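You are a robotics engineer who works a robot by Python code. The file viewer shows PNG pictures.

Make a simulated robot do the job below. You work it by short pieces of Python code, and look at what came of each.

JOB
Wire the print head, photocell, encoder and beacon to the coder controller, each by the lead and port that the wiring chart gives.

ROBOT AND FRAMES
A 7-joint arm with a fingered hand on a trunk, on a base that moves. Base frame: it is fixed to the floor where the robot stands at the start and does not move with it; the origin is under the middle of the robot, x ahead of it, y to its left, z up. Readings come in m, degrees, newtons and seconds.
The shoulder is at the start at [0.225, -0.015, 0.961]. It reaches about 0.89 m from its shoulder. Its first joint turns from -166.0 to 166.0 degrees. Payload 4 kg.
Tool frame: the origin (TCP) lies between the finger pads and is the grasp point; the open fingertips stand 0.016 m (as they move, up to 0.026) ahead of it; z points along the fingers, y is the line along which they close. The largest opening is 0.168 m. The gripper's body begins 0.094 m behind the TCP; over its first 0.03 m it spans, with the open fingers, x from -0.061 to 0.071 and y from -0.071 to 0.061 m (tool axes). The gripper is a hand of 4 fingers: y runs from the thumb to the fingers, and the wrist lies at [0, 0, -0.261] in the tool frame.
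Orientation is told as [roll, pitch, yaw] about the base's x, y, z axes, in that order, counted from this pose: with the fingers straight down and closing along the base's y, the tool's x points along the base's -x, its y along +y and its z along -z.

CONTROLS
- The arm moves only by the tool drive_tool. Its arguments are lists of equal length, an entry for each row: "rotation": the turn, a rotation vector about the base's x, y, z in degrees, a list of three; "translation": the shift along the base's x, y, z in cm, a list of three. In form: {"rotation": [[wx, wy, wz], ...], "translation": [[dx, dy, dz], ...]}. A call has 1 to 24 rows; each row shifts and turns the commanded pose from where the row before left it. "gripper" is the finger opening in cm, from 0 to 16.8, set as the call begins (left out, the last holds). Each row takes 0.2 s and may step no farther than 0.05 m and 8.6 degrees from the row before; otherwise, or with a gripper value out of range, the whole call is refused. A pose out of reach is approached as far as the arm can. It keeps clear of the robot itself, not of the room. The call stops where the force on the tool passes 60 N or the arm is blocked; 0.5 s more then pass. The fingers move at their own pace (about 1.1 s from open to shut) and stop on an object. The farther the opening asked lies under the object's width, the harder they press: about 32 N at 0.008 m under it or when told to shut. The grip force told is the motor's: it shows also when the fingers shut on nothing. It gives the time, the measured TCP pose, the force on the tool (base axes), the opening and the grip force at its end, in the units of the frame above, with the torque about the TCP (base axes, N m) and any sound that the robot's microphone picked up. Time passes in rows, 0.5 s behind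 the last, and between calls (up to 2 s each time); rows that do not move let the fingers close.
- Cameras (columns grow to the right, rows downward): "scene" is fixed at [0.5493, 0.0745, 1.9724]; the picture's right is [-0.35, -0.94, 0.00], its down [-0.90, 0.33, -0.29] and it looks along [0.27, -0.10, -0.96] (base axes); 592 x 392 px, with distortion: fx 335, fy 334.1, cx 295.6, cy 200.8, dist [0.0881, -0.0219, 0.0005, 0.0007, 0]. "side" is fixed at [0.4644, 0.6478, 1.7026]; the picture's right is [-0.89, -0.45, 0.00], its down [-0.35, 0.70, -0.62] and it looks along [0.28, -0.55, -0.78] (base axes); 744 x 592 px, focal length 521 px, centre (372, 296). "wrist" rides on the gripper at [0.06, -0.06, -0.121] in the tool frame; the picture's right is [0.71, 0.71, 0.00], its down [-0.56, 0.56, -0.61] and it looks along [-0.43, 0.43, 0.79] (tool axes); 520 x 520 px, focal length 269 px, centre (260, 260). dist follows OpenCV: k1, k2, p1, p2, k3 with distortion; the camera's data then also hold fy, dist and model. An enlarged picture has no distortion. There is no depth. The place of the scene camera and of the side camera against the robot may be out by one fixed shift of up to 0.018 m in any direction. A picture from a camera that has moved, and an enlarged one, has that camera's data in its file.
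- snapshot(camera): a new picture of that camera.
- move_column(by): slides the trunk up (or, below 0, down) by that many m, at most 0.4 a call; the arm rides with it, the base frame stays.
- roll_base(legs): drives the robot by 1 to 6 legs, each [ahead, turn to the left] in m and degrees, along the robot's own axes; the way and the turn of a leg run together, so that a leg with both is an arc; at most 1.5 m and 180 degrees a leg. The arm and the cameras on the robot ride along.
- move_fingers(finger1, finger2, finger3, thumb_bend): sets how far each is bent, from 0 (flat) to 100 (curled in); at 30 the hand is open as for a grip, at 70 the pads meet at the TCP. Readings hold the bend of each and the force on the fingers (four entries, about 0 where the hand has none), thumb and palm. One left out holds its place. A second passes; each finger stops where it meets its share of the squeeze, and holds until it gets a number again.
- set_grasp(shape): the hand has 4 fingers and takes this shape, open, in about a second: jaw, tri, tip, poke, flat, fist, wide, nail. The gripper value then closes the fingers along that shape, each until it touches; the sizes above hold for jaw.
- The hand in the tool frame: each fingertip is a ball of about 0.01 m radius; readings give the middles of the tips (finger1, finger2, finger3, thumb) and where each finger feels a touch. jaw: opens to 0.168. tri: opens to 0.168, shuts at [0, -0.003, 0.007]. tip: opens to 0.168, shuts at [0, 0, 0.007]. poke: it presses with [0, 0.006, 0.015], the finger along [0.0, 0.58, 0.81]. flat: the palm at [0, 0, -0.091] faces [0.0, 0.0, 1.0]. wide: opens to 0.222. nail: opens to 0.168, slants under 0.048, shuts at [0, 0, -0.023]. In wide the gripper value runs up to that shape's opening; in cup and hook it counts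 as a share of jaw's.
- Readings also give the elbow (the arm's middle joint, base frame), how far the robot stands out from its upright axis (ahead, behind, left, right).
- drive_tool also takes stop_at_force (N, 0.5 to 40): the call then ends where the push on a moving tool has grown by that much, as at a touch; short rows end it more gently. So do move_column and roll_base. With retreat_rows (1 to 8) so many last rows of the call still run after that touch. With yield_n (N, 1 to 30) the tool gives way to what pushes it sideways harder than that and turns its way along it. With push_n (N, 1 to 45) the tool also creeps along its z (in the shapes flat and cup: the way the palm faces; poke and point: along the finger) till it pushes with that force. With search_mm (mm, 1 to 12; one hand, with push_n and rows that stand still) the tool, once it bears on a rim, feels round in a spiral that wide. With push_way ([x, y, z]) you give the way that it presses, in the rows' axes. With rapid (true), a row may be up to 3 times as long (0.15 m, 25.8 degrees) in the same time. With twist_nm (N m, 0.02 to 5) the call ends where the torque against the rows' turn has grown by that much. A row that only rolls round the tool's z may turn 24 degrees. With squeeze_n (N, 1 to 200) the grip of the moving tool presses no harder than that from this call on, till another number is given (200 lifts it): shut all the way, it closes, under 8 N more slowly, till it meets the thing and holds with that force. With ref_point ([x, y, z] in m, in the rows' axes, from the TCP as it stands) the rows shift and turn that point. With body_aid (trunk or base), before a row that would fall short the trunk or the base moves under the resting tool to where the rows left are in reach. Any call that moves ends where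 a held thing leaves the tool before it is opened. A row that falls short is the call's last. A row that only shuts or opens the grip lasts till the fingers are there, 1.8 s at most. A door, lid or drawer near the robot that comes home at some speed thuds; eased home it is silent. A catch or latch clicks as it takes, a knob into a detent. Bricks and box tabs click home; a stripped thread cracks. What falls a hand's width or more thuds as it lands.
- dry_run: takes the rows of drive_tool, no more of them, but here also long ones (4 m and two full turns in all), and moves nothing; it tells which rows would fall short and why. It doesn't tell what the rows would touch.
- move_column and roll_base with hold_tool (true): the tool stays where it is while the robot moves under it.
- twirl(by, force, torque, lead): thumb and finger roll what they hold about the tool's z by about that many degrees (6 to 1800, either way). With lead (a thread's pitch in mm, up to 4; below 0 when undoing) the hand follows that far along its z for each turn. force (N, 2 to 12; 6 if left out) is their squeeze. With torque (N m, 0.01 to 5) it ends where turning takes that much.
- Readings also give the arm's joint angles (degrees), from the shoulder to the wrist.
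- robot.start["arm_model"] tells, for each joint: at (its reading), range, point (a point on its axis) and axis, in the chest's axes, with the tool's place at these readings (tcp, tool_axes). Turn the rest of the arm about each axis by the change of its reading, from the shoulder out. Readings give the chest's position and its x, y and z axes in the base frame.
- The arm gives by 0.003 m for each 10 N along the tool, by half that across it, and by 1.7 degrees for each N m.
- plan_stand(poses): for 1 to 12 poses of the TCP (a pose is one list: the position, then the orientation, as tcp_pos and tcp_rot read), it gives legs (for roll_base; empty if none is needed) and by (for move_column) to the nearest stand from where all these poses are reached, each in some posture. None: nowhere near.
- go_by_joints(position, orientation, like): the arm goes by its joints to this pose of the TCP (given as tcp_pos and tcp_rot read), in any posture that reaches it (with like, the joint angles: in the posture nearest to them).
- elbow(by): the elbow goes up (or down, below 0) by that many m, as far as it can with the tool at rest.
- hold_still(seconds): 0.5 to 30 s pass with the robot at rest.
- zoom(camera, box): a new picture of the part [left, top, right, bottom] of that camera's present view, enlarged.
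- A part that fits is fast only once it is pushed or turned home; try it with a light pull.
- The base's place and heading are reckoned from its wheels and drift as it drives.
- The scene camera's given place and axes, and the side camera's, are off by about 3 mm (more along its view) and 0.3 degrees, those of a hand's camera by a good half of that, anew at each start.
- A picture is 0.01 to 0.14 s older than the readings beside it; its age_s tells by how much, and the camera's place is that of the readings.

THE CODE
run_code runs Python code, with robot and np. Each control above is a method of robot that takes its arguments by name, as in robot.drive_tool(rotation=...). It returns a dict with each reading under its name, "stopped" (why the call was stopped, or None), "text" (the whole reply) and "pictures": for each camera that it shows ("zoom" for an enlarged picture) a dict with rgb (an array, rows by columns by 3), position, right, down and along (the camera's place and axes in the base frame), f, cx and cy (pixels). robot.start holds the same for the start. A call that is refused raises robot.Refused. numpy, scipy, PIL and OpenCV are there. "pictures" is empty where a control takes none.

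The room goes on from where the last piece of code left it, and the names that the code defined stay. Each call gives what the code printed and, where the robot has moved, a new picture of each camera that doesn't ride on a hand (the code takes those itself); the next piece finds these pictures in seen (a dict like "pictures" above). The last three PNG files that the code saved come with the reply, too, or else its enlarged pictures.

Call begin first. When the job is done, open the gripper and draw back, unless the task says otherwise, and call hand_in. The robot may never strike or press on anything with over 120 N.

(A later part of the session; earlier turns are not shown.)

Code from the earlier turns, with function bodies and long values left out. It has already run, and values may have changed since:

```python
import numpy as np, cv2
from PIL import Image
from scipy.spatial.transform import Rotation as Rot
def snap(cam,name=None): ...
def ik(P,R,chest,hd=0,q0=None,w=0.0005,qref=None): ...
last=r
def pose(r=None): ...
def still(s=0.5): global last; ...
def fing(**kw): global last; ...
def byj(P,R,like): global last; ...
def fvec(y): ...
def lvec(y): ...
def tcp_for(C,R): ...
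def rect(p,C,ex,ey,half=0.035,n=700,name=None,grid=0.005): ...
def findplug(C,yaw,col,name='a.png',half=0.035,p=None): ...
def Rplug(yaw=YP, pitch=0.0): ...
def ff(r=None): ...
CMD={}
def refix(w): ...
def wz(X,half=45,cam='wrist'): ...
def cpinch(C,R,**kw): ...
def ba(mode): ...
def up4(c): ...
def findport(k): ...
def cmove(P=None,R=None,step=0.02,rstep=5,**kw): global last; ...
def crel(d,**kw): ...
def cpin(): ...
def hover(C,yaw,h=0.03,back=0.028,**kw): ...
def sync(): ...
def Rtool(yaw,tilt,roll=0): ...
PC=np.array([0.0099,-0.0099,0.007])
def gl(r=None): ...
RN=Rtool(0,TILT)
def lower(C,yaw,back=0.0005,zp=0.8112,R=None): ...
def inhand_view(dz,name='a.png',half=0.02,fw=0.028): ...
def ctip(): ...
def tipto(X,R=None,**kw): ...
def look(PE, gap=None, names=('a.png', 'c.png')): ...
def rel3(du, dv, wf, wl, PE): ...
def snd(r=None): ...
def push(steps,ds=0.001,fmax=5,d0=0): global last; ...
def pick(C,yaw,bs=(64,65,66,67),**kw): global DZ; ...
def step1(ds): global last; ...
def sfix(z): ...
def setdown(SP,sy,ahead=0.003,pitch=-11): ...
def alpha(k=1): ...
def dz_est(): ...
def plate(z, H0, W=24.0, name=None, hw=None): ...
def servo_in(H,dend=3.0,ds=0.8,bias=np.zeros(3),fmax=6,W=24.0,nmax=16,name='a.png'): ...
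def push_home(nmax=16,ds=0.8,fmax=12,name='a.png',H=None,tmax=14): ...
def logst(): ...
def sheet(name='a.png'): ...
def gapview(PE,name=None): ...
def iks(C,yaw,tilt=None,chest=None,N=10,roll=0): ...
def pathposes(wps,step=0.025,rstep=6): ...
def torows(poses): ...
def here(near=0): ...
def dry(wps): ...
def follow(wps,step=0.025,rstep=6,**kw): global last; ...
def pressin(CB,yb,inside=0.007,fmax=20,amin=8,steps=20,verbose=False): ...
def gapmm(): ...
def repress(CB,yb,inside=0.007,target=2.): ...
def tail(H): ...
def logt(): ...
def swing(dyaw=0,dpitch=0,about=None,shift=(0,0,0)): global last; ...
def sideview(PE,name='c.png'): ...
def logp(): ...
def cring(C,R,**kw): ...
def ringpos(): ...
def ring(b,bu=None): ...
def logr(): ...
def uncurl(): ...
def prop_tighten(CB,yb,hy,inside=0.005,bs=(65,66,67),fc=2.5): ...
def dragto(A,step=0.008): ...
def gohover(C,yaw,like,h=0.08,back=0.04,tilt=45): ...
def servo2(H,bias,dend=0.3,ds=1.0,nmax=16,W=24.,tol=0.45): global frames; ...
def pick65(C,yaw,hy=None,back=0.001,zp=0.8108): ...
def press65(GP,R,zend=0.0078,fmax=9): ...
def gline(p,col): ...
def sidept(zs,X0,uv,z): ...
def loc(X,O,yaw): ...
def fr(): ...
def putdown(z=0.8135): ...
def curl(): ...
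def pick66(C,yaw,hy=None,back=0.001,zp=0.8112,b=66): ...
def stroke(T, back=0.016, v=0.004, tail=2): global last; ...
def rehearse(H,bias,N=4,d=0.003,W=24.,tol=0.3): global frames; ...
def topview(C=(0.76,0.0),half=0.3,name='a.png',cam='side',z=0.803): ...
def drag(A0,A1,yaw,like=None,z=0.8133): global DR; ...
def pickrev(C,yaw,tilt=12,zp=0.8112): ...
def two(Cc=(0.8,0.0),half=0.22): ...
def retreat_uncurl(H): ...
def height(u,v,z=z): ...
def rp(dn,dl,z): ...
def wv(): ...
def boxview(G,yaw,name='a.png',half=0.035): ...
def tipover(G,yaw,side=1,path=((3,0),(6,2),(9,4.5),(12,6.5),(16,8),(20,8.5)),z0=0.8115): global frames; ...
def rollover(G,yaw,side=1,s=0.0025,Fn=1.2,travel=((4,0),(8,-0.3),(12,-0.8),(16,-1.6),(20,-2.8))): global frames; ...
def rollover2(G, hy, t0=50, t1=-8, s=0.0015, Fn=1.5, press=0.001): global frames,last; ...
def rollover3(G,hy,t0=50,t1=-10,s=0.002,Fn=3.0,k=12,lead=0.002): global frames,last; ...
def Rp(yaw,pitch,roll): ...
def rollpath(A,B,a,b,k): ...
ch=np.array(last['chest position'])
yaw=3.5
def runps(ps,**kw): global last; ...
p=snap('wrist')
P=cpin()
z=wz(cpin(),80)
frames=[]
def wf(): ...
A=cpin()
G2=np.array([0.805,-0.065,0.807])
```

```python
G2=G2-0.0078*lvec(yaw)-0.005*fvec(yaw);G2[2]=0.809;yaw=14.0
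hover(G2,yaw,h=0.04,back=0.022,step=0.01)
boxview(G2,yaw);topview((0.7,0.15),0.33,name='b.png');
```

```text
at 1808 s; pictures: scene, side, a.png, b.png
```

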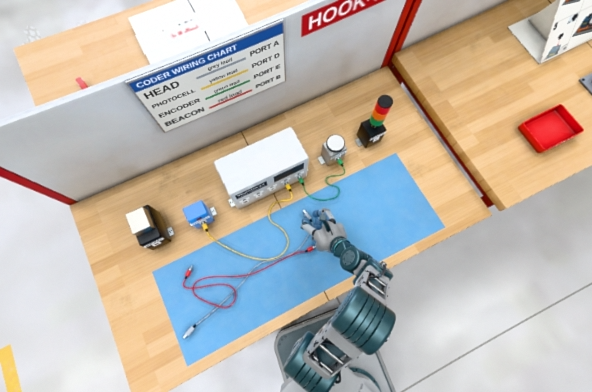

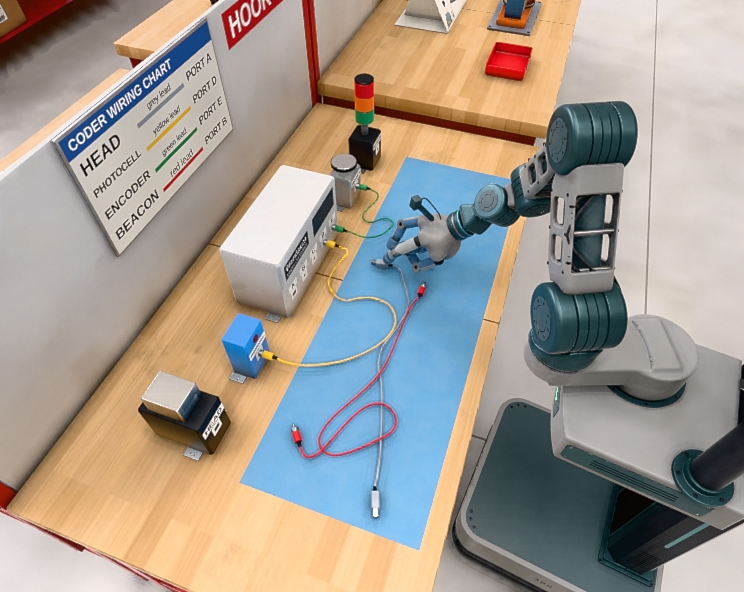

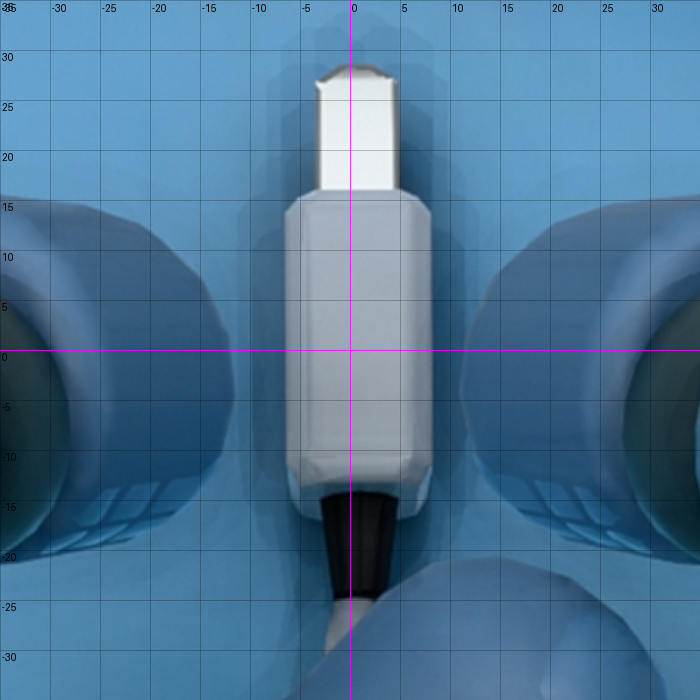

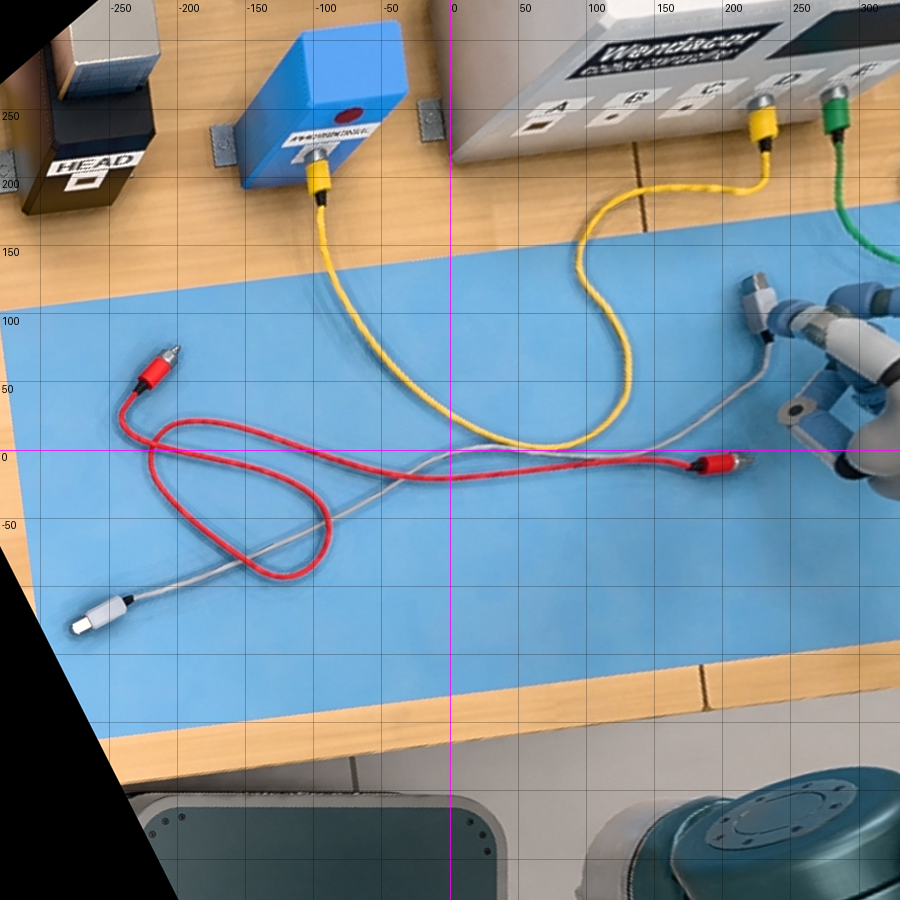

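```python
G2=G2-0.0008*lvec(yaw)-0.0003*fvec(yaw)
for hd in (-30,-45,-60,-80):
    q=np.array(last['joint angles']);A=G2+[0,0,0.004];B=G2+[0.0,-0.0,0.04]
    ps=rollpath(A,B,(yaw,0,0),(hd,10,0),5)+rollpath(B,B,(hd,10,0),(hd,100,0),9)
    print('heading',hd)
    for i,(P,R) in enumerate(ps):
        q,e=ik(P,R,ch,0,q)
        if i in (4,7,10,13) : print('  ',i,np.round(q).astype(int),round(e,4))
```

```text
heading -30
   4 [-61  83  27 115   5   4 142] 0.0
   7 [-43  66  34  90   1  52 141] 0.0
   10 [ -8  29  48  68 -29  85 172] 0.011
   13 [  6   6  68  41  29 115 122] 0.0514
heading -45
   4 [-69  82  33 104  18  12 158] 0.0
   7 [-50  72  38  82   3  55 155] 0.0
   10 [-19  43  46  71 -19  81 172] 0.0296
   13 [  3  11  68  43  46 115 115] 0.0559
heading -60
   4 [-89  96  51  73  32  30 165] 0.0
   7 [-59  81  45  70   6  61 168] 0.0
   10 [-27  48  68  32  59 108 114] 0.0
   13 [ -2  20  67  44  61 115 111] 0.0643
heading -80
   4 [-85  86  72  32  61  50 158] 0.0
   7 [-68  83  73  18  55  84 145] 0.0
   10 [-34  58  73  23  68 112 123] 0.0
   13 [-12  33  67  42  75 115 111] 0.0805
at 1808 s; pictures: none, as the robot has not moved
```

```python
lower(G2,yaw,back=0.005,zp=0.8115)
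for b in (64,65): fing(finger1=b,thumb_bend=b);gl()
crel([0,0,0.012],step=0.004);gl()
A=cpin();B=np.array([0.755,-0.115,0.835]);hd=-62
ok=runps(rollpath(A,B,(yaw,0,0),(hd,5,0),26));gl()
topview((0.7,0.1),0.3,name='a.png');topview((0.7,0.1),0.3,name='b.png',cam='scene');
q=np.array(last['joint angles'])
for P,R in rollpath(B,B+[0,0,0.03],(hd,5,0),(hd,80,0),5):
    q,e=ik(P,R,ch,0,q);print(np.round(q).astype(int),round(e,4))
```

```text
offset [ 0.7  0.9 -0.4] [0.4 0.3 0.9]
bend [62.0, 62.0] f1 [25.2  6.6] th [-26.1   7.1] F [0.1, 0.0, 0.0, 0.0, 0.1, 0.0] zw 0.8144 0.8147 W [-0.2  0.1  0.4]
bend [63.0, 64.0] f1 [23.   6.9] th [-21.8   7.1] F [0.2, 0.1, 0.1, 0.0, 0.2, 0.0] zw 0.8133 0.8132 W [-0.8  0.2  0. ]
bend [65.0, 65.0] f1 [20.3  7.6] th [-18.8   7.3] F [6.5, 0.1, 0.0, 0.1, 6.6, 0.0] zw 0.8114 0.8111 | t0 [-0.5  7.7 -0. ] | t3 [ 0.1 -6.8  0.7] W [0.9 0.9 1.9]
bend [65.0, 65.0] f1 [20.3  7.6] th [-19.3   6. ] F [7.0, 0.1, 0.0, 0.1, 6.9, 0.0] zw 0.8237 0.8246 | t0 [-0.2  7.5  0. ] | t3 [-0.2 -6.9  0.4] W [0.3 1.1 0.1]
[-71.5, 82.3, 35.2, 105.9, 30.4, 9.3, 172.7]
bend [65.0, 65.0] f1 [19.7  8. ] th [-19.3   6. ] F [7.0, 0.0, 0.0, 0.0, 6.9, 0.1] zw 0.8338 0.8352 | t0 [-0.1  6.2  0.8] | t3 [ 0.6 -7.6 -0.9] W [1.  0.9 0.4]
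[-67  85  34  97  19  28 166] 0.0
[-54  80  33  91   9  47 165] 0.0
[-37  69  34  87  -6  63 170] 0.0
[-29  62  39  80 -13  75 172] 0.0289
[-23  55  44  72 -14  86 172] 0.0669
at 1822 s; pictures: scene, side, a.png, b.png
```

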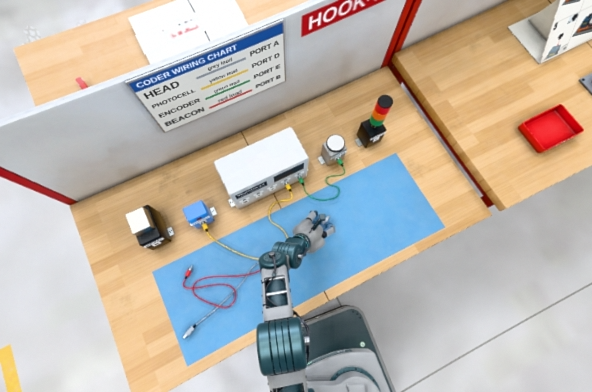

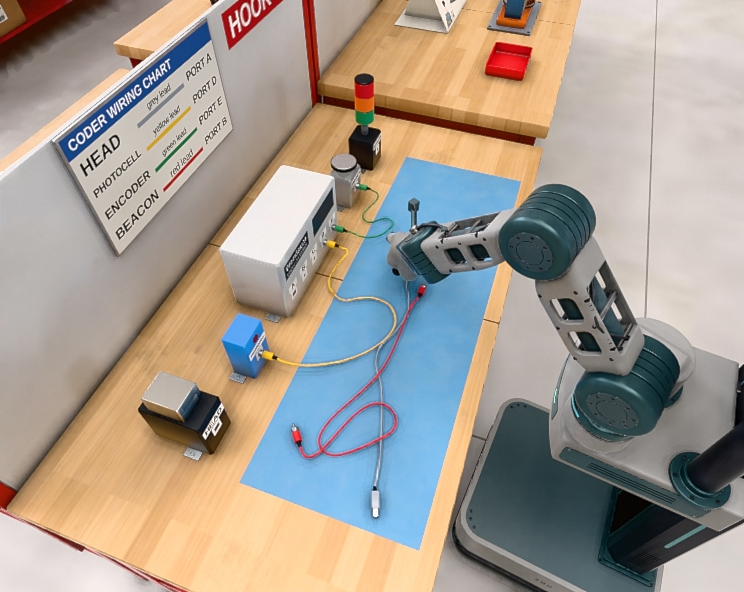

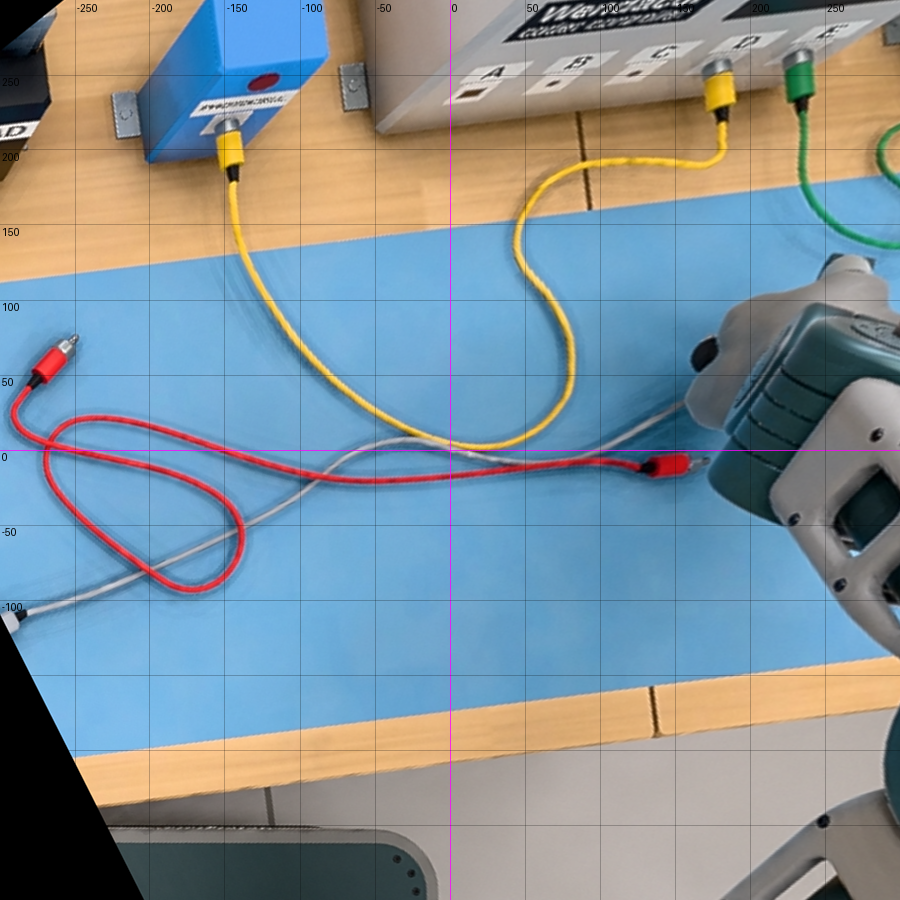

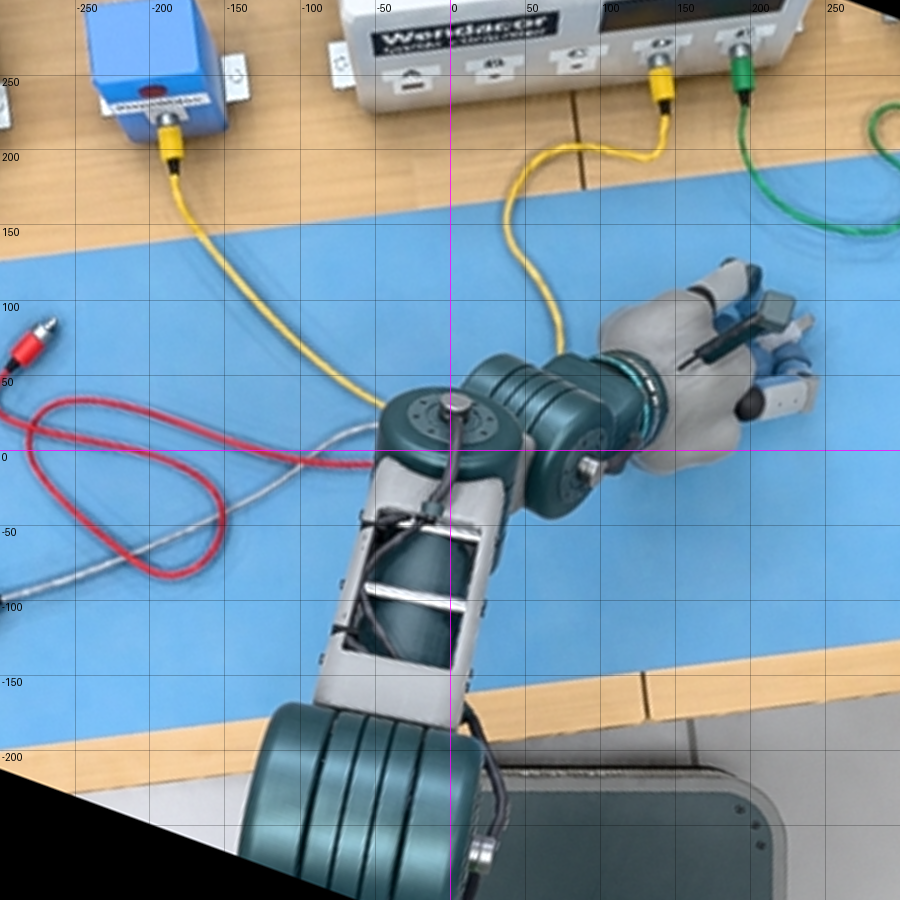

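```python
def dryps(ps):
    idx=np.unique(np.linspace(0,len(ps)-1,min(24,len(ps))).astype(int))
    ro,tr=torows([ps[i] for i in idx]);r=robot.dry_run(rotation=ro,translation=tr);print(r['text'][:420]);return r
for h2 in (-62,-50,-40):
    print('--',h2);dryps(rollpath(B,B+[0,0,0.025],(hd,5,0),(h2,80,0),15))
```

```text
-- -62
every row is in reach
fingertips at the last pose, as now bent (base frame): [[0.743, -0.121, 0.86], [0.788, -0.14, 0.91], [0.752, -0.135, 0.888], [0.767, -0.109, 0.862]]
-- -50
every row is in reach
fingertips at the last pose, as now bent (base frame): [[0.744, -0.124, 0.86], [0.792, -0.133, 0.91], [0.757, -0.135, 0.888], [0.765, -0.106, 0.862]]
-- -40
every row is in reach
fingertips at the last pose, as now bent (base frame): [[0.746, -0.126, 0.86], [0.795, -0.126, 0.91], [0.76, -0.135, 0.888], [0.764, -0.104, 0.862]]
at 1822 s; pictures: scene, side
```

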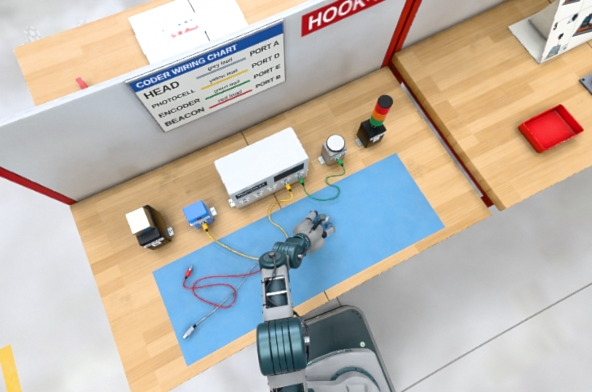

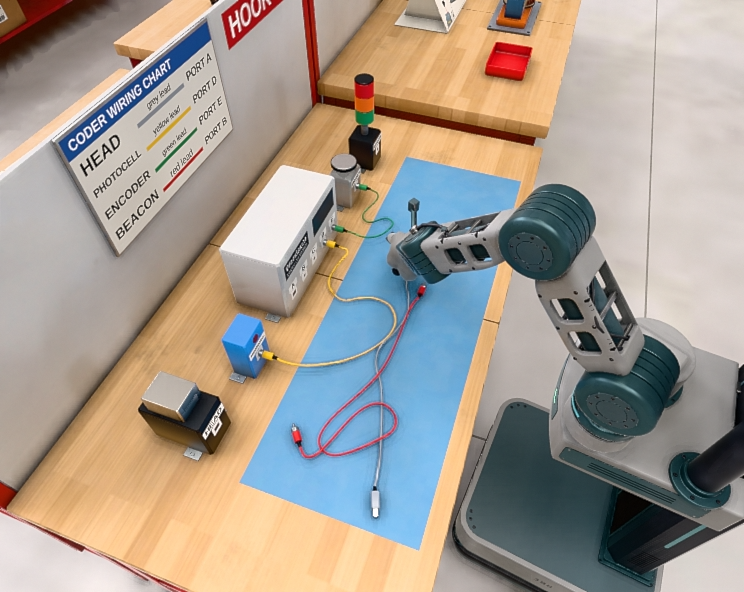

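```python
B2=np.array([0.742,-0.125,0.858]);hd2=-66
ok=runps(rollpath(B,B2,(hd,5,0),(hd2,80,0),28));gl()
zs=wz(B2,60,'side');Image.fromarray(zs['rgb']).save('a.png')
zc=wz(B2,32,'scene');Image.fromarray(zc['rgb']).save('b.png');snap('wrist','c.png');
```

```text
[-24.2, 60.6, 44.1, 84.3, -16.9, 67.3, 173.6]
bend [65.0, 65.0] f1 [19.7  8. ] th [-19.3   6. ] F [6.7, 0.1, 0.1, 0.0, 6.6, 0.0] zw 0.8530 0.8546 | t0 [-0.1  7.2  0.7] | t3 [ 0.6 -7.7 -0.7] W [ 0.5  0.7 -0.3]
at 1831 s; pictures: scene, side, a.png, b.png, c.png
```

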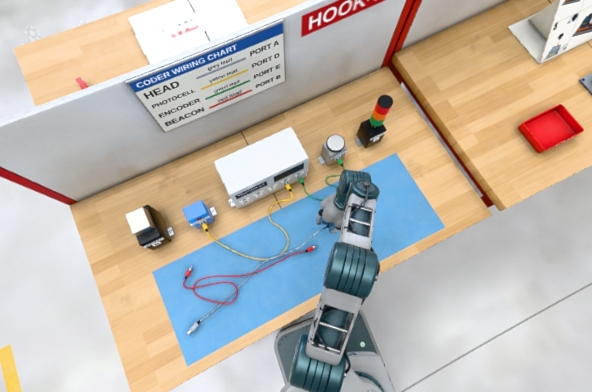

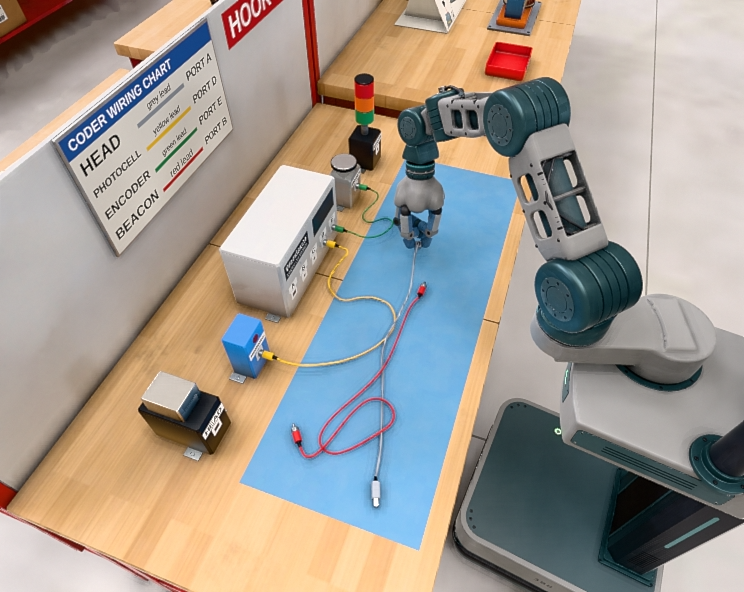

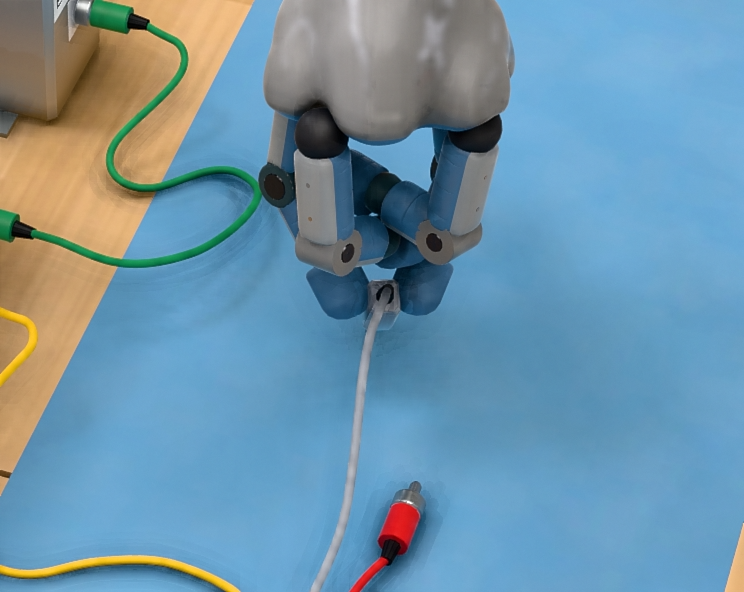

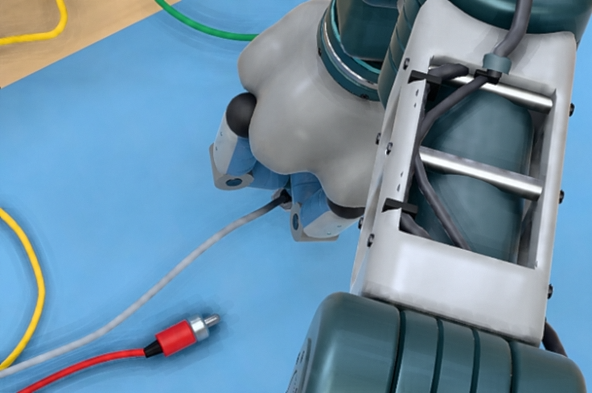

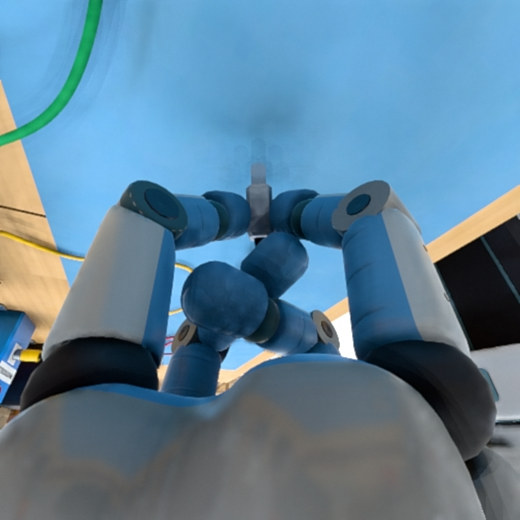

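```python
import inspect
print(last['text'][:1500])
print(cpin(), pose()[0]+pose()[1]@PC, PC)
topview((0.75,0.1),0.36,name='a.png')
snap('wrist','c.png')
zs=wz(np.array([0.742,-0.125,0.84]),60,'side');Image.fromarray(zs['rgb']).save('b.png')
```

```text
t: 1830.8
tcp_pos: [0.7331, -0.1176, 0.8646]
tcp_rot: [13.3, -12.0, 73.2]
force: [0.6, 0.4, -0.6]
moment: [0.02, 0.02, -0.04]
gripper_width: 0.013
grip_force: 6.5
shape: fingers
bend: [65.0, 100.0, 88.0, 65.0]
finger forces: [6.7, 0.1, 0.1, 0.0, 6.6, 0.0]
fingertips: [[0.0197, 0.0003, 0.008], [0.0003, -0.0249, -0.0555], [0.0176, 0.0004, -0.0252], [-0.0001, -0.0193, 0.006]]
touch: [[0.0149, -0.0051, 0.0074], -, -, [0.0053, -0.0138, 0.0069]]
joint angles: [-24.2, 60.6, 44.1, 84.3, -16.9, 67.3, 173.6]
elbow: [0.5676, -0.0569, 1.2628]
joints allow a turn about the tool's z of: [0.0, -340.0]
trunk travel left (down, up): [-0.581, 0.009]
robot x, y, heading: [0.1884, 0.0012, -0.3]
stands out: [0.643, 0.255, 0.267, 0.267]
chest position: [0.1879, -0.0003, 1.098]
chest axes: [[1.0, -0.0027, -0.0001], [0.0027, 1.0, 0.0], [0.0001, 0.0, 1.0]]
[ 0.742 -0.125  0.858] [ 0.7385 -0.1274  0.8537] [ 0.0099 -0.0099  0.007 ]
at 1831 s; pictures: a.png, c.png, b.png
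```

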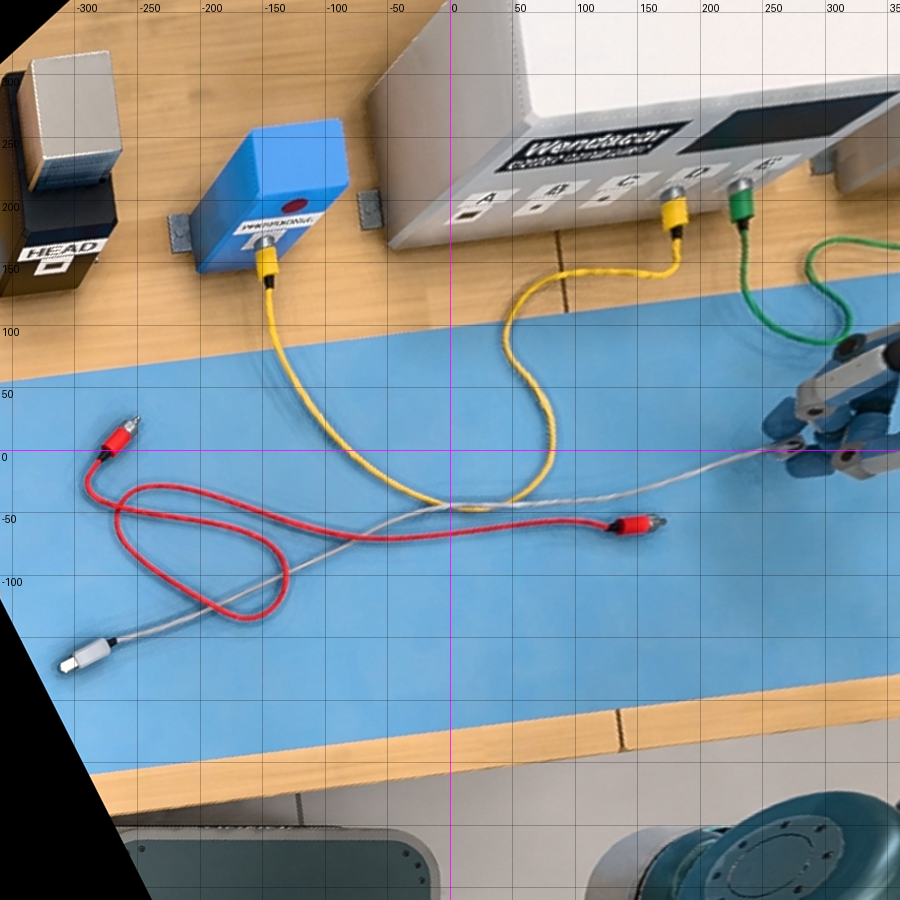

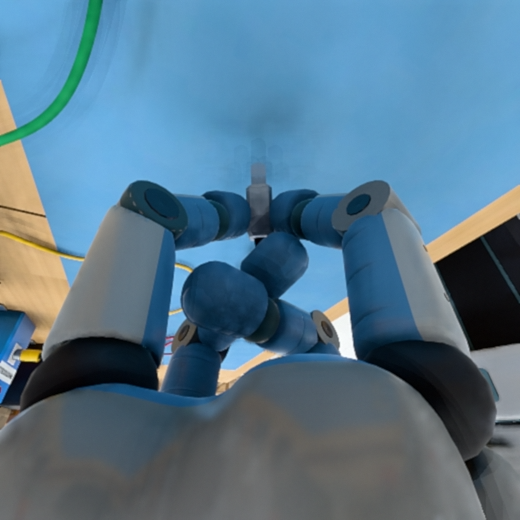

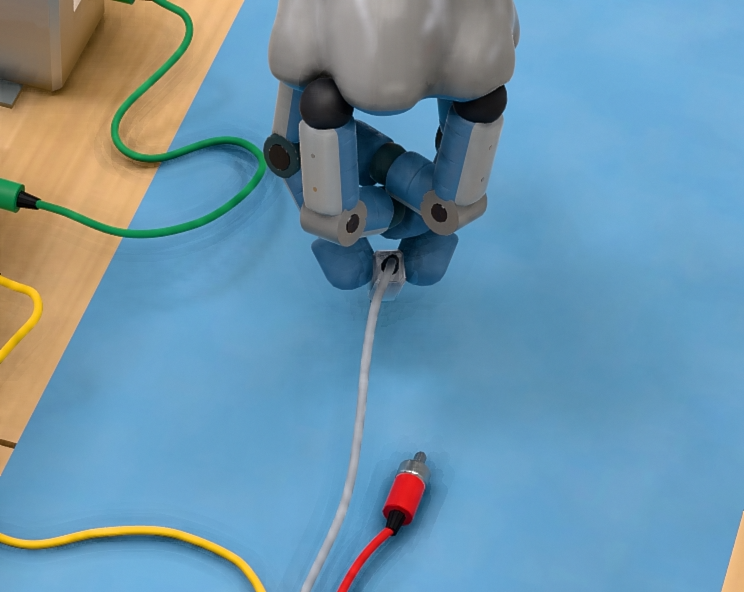

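```python
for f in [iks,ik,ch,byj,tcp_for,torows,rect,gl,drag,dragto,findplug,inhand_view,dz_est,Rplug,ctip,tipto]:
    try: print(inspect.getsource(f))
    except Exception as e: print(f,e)
P,R=pose()
print(Rot.from_matrix(R@RN.T).as_euler('ZYX',degrees=True))
print(Rot.from_matrix(CMD['R']@RN.T).as_euler('ZYX',degrees=True))
```

```text
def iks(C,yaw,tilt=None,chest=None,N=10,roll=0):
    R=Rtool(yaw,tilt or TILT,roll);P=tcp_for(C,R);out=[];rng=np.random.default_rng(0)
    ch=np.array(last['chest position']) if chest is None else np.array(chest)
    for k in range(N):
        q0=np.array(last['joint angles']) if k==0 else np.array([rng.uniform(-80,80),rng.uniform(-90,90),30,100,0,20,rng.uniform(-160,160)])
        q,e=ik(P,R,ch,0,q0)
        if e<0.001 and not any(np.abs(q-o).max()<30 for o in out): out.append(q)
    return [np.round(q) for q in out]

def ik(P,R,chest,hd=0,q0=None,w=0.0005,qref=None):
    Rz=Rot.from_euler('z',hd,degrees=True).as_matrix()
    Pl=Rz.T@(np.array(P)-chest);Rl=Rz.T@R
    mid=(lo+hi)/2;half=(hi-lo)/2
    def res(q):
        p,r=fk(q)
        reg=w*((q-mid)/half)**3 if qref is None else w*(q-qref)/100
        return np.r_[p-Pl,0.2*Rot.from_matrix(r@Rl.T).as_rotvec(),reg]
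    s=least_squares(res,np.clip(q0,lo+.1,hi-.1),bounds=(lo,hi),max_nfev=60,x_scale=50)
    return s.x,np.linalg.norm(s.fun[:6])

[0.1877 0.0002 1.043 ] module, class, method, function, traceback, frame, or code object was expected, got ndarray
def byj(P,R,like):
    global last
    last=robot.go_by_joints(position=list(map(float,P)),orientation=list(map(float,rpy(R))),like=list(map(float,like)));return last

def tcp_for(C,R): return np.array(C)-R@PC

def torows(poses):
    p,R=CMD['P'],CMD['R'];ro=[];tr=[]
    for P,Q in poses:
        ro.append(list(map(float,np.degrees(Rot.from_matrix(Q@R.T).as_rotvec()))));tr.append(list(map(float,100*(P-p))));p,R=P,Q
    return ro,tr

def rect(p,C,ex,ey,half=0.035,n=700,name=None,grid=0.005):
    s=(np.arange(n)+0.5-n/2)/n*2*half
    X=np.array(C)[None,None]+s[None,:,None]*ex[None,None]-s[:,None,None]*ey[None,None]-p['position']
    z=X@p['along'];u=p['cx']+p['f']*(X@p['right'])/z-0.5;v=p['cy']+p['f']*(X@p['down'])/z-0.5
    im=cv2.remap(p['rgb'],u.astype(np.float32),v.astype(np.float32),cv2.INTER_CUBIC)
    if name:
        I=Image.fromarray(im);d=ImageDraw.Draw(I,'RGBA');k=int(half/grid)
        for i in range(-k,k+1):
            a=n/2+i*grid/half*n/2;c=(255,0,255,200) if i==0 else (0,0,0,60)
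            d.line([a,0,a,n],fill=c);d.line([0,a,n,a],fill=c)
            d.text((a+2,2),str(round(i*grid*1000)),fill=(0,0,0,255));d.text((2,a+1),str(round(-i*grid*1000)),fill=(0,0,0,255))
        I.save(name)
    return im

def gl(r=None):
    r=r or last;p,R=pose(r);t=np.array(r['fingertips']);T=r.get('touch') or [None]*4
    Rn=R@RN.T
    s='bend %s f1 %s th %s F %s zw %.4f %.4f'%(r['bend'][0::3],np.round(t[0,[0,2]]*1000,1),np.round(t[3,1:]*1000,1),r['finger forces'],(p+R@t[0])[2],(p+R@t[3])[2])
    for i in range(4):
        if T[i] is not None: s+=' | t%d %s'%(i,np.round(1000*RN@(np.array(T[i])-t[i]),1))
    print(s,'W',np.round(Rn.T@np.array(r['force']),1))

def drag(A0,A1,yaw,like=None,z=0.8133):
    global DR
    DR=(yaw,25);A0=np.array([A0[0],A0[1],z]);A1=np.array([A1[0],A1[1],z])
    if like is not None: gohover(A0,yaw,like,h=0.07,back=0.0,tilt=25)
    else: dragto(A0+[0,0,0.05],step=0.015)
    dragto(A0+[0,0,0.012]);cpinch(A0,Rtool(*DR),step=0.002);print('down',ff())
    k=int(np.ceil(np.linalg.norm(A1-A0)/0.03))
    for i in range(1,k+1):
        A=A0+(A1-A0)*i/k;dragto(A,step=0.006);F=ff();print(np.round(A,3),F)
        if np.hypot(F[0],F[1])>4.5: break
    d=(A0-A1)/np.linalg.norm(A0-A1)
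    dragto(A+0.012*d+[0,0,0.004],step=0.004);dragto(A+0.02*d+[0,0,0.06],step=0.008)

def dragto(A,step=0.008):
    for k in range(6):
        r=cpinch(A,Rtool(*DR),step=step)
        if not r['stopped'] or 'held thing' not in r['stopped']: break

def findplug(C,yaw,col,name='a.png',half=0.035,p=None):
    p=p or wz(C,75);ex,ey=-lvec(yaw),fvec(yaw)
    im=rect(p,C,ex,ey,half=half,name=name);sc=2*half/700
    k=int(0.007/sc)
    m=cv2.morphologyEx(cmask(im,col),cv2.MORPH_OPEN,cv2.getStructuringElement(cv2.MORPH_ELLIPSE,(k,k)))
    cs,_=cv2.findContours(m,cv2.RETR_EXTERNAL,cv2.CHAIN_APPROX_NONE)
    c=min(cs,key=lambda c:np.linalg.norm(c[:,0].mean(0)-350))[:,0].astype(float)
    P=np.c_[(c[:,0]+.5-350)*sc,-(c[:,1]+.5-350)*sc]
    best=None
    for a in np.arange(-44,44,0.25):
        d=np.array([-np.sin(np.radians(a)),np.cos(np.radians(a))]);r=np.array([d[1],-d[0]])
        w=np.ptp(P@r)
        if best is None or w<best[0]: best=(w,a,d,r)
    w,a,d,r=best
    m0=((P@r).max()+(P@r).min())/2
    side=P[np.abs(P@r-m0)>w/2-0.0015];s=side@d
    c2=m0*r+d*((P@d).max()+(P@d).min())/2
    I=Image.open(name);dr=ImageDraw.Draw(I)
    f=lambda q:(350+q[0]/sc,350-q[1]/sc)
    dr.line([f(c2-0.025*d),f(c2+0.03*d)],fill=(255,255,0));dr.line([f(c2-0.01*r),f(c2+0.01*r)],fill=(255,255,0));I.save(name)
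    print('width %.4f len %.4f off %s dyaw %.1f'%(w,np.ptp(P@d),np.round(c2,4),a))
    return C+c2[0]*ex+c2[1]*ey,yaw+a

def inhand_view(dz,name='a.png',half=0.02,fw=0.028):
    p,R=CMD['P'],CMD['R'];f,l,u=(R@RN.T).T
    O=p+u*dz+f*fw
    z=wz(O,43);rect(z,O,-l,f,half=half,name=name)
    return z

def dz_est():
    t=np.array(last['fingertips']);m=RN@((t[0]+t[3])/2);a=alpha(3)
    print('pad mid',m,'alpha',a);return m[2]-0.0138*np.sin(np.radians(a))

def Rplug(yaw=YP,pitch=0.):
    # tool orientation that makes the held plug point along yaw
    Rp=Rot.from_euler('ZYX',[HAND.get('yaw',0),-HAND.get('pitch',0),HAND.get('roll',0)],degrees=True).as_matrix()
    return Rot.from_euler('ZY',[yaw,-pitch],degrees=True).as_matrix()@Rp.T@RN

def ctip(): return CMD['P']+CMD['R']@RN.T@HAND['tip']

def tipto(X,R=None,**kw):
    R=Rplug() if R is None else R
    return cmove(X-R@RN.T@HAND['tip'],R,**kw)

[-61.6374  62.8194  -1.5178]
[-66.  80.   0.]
at 1831 s; pictures: none, as the robot has not moved
```

```python
CMD['P'],CMD['R']=pose()
chs=np.array(last['chest position']);q0=np.array(last['joint angles'])
def Rlean(yaw,pitch,lean): return Rot.from_rotvec(np.radians(lean)*fvec(yaw)).as_matrix()@Rp(yaw,pitch,0)
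print('nose',Rlean(-75,90,25)[:,0])
for yaw in (-50,-60,-75):
  for lean in (0,25,-25):
    for hd in (0,-25):
      R=Rlean(yaw,90,lean)@RN;P=tcp_for([0.74,-0.11,0.835],R)
      q,e=ik(P,R,chs,hd,q0)
      print(yaw,lean,hd,np.round(q),round(e,4))
```

```text
nose [ 0.4082  0.1094 -0.9063]
-50 0 0 [ -8.  42.  55.  77. -28.  80. 172.] 0.0522
-50 0 -25 [-37.  44.  54.  79. -28.  78. 172.] 0.0569
-50 25 0 [ 14.  29.  55.  90. -55.  61. 172.] 0.0377
-50 25 -25 [-14.  31.  54.  92. -54.  59. 172.] 0.0376
-50 -25 0 [ 10.   5.  80.  36.  22. 115. 156.] 0.0008
-50 -25 -25 [-19.   7.  80.  36.  27. 115. 153.] 0.0021
-60 0 0 [-10.  48.  51.  84. -27.  73. 172.] 0.0676
-60 0 -25 [-38.  49.  50.  87. -28.  70. 172.] 0.0727
-60 25 0 [ 14.  34.  53.  97. -54.  54. 172.] 0.0365
-60 25 -25 [-14.  35.  52.  99. -53.  52. 172.] 0.0365
-60 -25 0 [  7.  10.  80.  37.  37. 115. 148.] 0.0044
-60 -25 -25 [-22.  12.  79.  38.  40. 115. 145.] 0.0062
-75 0 0 [ -6.  53.  45. 101. -33.  56. 172.] 0.0911
-75 0 -25 [-32.  54.  44. 105. -35.  52. 172.] 0.0953
-75 25 0 [ 14.  40.  50. 108. -52.  43. 172.] 0.0353
-75 25 -25 [-14.  41.  49. 111. -52.  40. 172.] 0.0354
-75 -25 0 [  1.  21.  79.  40.  55. 115. 137.] 0.0141
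-75 -25 -25 [-28.  23.  78.  40.  58. 115. 136.] 0.017
at 1831 s; pictures: none, as the robot has not moved
```

```python
for yaw in (-45,-55,-62):
  for pitch in (55,65,75):
    for lean in (35,-35):
      R=Rlean(yaw,pitch,lean)@RN;P=tcp_for([0.74,-0.11,0.835],R)
      q,e=ik(P,R,chs,0,q0)
      print(yaw,pitch,lean,np.round(q),round(e,4),np.round(R[:,2],2))
```

```text
-45 55 35 [ -5.  60.  40. 113. -41.  37. 145.] 0.0 [ 0.28  0.52 -0.81]
-45 55 -35 [ -6.   3.  61.  72.  59.  73. 132.] 0.0 [-0.52 -0.28 -0.81]
-45 65 35 [  7.  43.  45. 106. -46.  45. 153.] 0.0 [ 0.14  0.62 -0.77]
-45 65 -35 [ 11. -15.  64.  66.  58.  84. 134.] 0.0131 [-0.62 -0.14 -0.77]
-45 75 35 [ 19.  26.  53.  94. -56.  53. 166.] 0.0 [-0.    0.7  -0.71]
-45 75 -35 [ 32. -32.  70.  51.  17. 101. 172.] 0.0163 [-0.7   0.   -0.71]
-55 55 35 [-11.  68.  38. 117. -41.  31. 149.] 0.0 [ 0.36  0.47 -0.81]
-55 55 -35 [  7. -12.  64.  64.  64.  82. 136.] 0.0017 [-0.56 -0.18 -0.81]
-55 65 35 [  2.  52.  42. 112. -45.  39. 155.] 0.0 [ 0.25  0.59 -0.77]
-55 65 -35 [ 27. -29.  64.  62.  29.  92. 170.] 0.0101 [-0.64 -0.03 -0.77]
-55 75 35 [ 15.  34.  49. 103. -52.  47. 165.] 0.0 [ 0.12  0.69 -0.71]
-55 75 -35 [ 26. -23.  73.  47.  23. 105. 172.] 0.0053 [-0.69  0.12 -0.71]
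-62 55 35 [-15.  74.  37. 119. -40.  27. 153.] 0.0 [ 0.42  0.42 -0.81]
-62 55 -35 [ 12. -16.  63.  65.  55.  85. 150.] 0.0032 [-0.58 -0.11 -0.81]
-62 65 35 [ -2.  58.  41. 115. -44.  35. 157.] 0.0 [ 0.32  0.56 -0.77]
-62 65 -35 [ 25. -24.  66.  57.  30.  96. 172.] 0.0034 [-0.64  0.05 -0.77]
-62 75 35 [ 10.  43.  48. 107. -51.  43. 165.] 0.0 [ 0.2   0.67 -0.71]
-62 75 -35 [ 18. -10.  73.  47.  25. 106. 172.] 0.0 [-0.67  0.21 -0.71]
at 1831 s; pictures: none, as the robot has not moved
```

```python
def slerp_ps(C1,R1,k):
    C0=cpin();R0=CMD['R'];rv=Rot.from_matrix(R1@R0.T).as_rotvec();out=[]
    for i in range(1,k+1):
        s=i/k;R=Rot.from_rotvec(s*rv).as_matrix()@R0;out.append((tcp_for(C0+s*(np.array(C1)-C0),R),R))
    return out
sync()
R1=Rlean(-62,72,33)@RN
ps=slerp_ps([0.725,-0.122,0.848],R1,16)
dryps(ps);runps(ps);gl()
P,R=pose();print(P+R@PC,np.degrees(Rot.from_matrix(R@R1.T).magnitude()))
zs=wz(np.array([0.73,-0.11,0.83]),45,'side');Image.fromarray(zs['rgb']).save('b.png')
snap('wrist','c.png')
zs=wz(np.array([0.73,-0.11,0.83]),30,'scene');Image.fromarray(zs['rgb']).save('a.png')
```

```text
Traceback (most recent call last):
  File "code242", line 6, in <module>
    sync()
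    ~~~~^^
  File "code36", line 4, in sync
    byj(P,R,last['joint angles'])
    ~~~^^^^^^^^^^^^^^^^^^^^^^^^^^
  File "code11", line 37, in byj
    last=robot.go_by_joints(position=list(map(float,P)),orientation=list(map(float,rpy(R))),like=list(map(float,like)));return last
Refused: it found no way there; nothing moved
at 1831 s; pictures: scene, side
```

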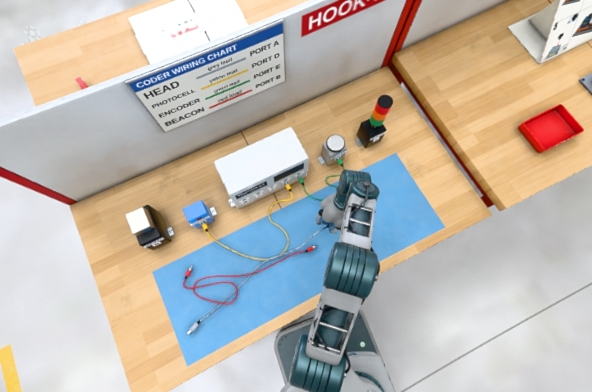

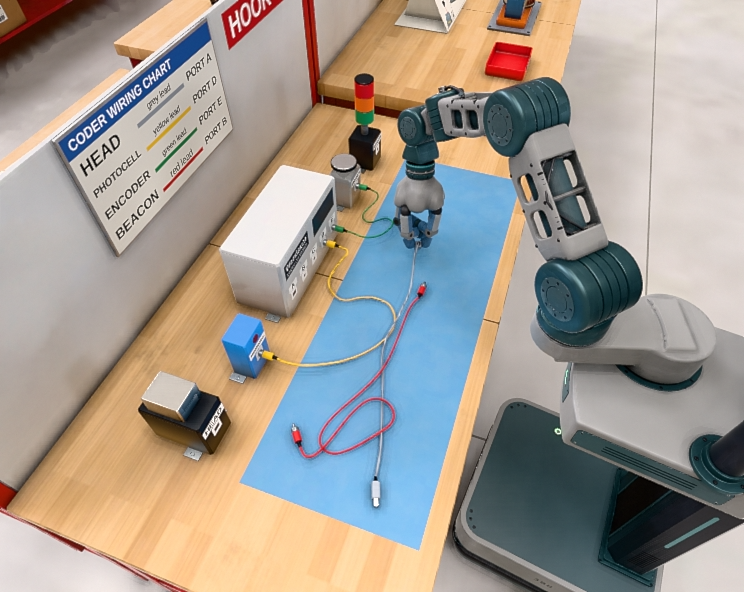

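```python
def err():
    P,R=pose();print('pinch',np.round(P+R@PC,4),'dP',np.round((P-CMD['P'])*1000,1),'dR',np.round(np.degrees(Rot.from_matrix(R@CMD['R'].T).as_rotvec()),1))
Ra=Rlean(-60,60,15)@RN
ps=slerp_ps([0.733,-0.126,0.856],Ra,8)
dryps(ps);runps(ps);gl();err()
```

```text
every row is in reach
fingertips at the last pose, as now bent (base frame): [[0.722, -0.133, 0.852], [0.744, -0.142, 0.917], [0.72, -0.142, 0.883], [0.745, -0.12, 0.86]]
[-25.8, 71.9, 39.2, 95.0, -28.3, 54.8, 169.2]
bend [65.0, 65.0] f1 [19.7  8. ] th [-19.3   6. ] F [6.7, 0.0, 0.0, 0.0, 6.5, 0.1] zw 0.8503 0.8584 | t0 [-0.1  7.2  1.1] | t3 [ 0.4 -7.1 -0.5] W [-0.1 -0.1  0.5]
pinch [ 0.735  -0.1255  0.8543] dP [ 2.3  0.6 -1.5] dR [-0.7  2.   0.1]
at 1833 s; pictures: scene, side
```

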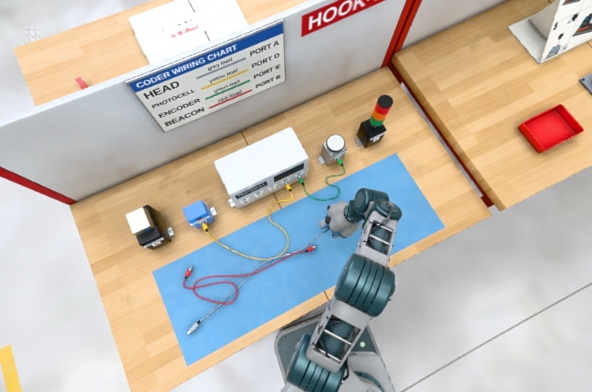

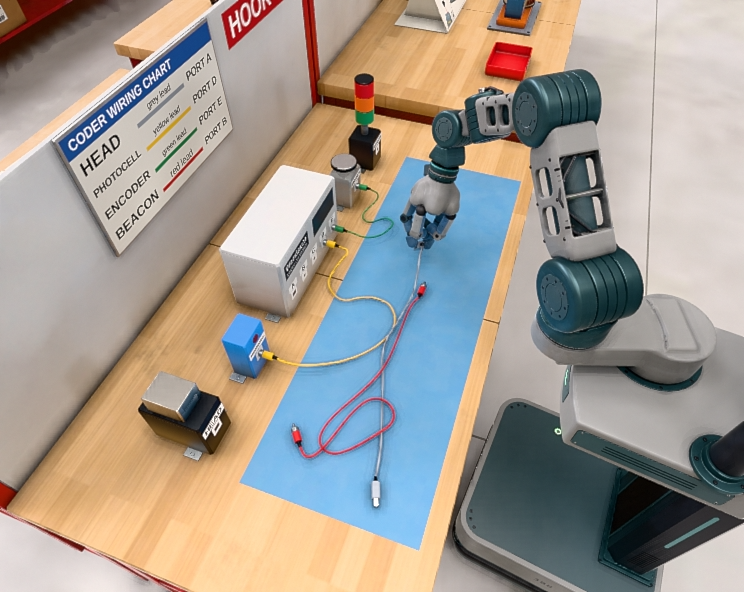

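```python
CMD['P'],CMD['R']=pose()
R1=Rlean(-62,72,34)@RN
ps=slerp_ps([0.735,-0.124,0.848],R1,14)
dryps(ps);runps(ps);gl();err()
zs=wz(np.array([0.73,-0.11,0.83]),45,'side');Image.fromarray(zs['rgb']).save('b.png')
snap('wrist','c.png')
zs=wz(np.array([0.73,-0.11,0.83]),30,'scene');Image.fromarray(zs['rgb']).save('a.png')
```

```text
every row is in reach
fingertips at the last pose, as now bent (base frame): [[0.725, -0.13, 0.84], [0.735, -0.159, 0.903], [0.717, -0.148, 0.866], [0.744, -0.12, 0.857]]
[-11.1, 70.9, 49.8, 95.3, -55.1, 50.9, 168.3]
bend [65.0, 65.0] f1 [19.7  8. ] th [-19.3   6. ] F [6.6, 0.0, 0.0, 0.0, 6.5, 0.1] zw 0.8396 0.8568 | t0 [-1.1  7.2  2.3] | t3 [-0.3 -6.9  0.1] W [ 0.2 -0.   0.3]
pinch [ 0.7355 -0.124   0.8482] dP [0.5 0.1 0.2] dR [-0.1 -0.3 -0.2]
at 1836 s; pictures: scene, side, b.png, c.png, a.png
```

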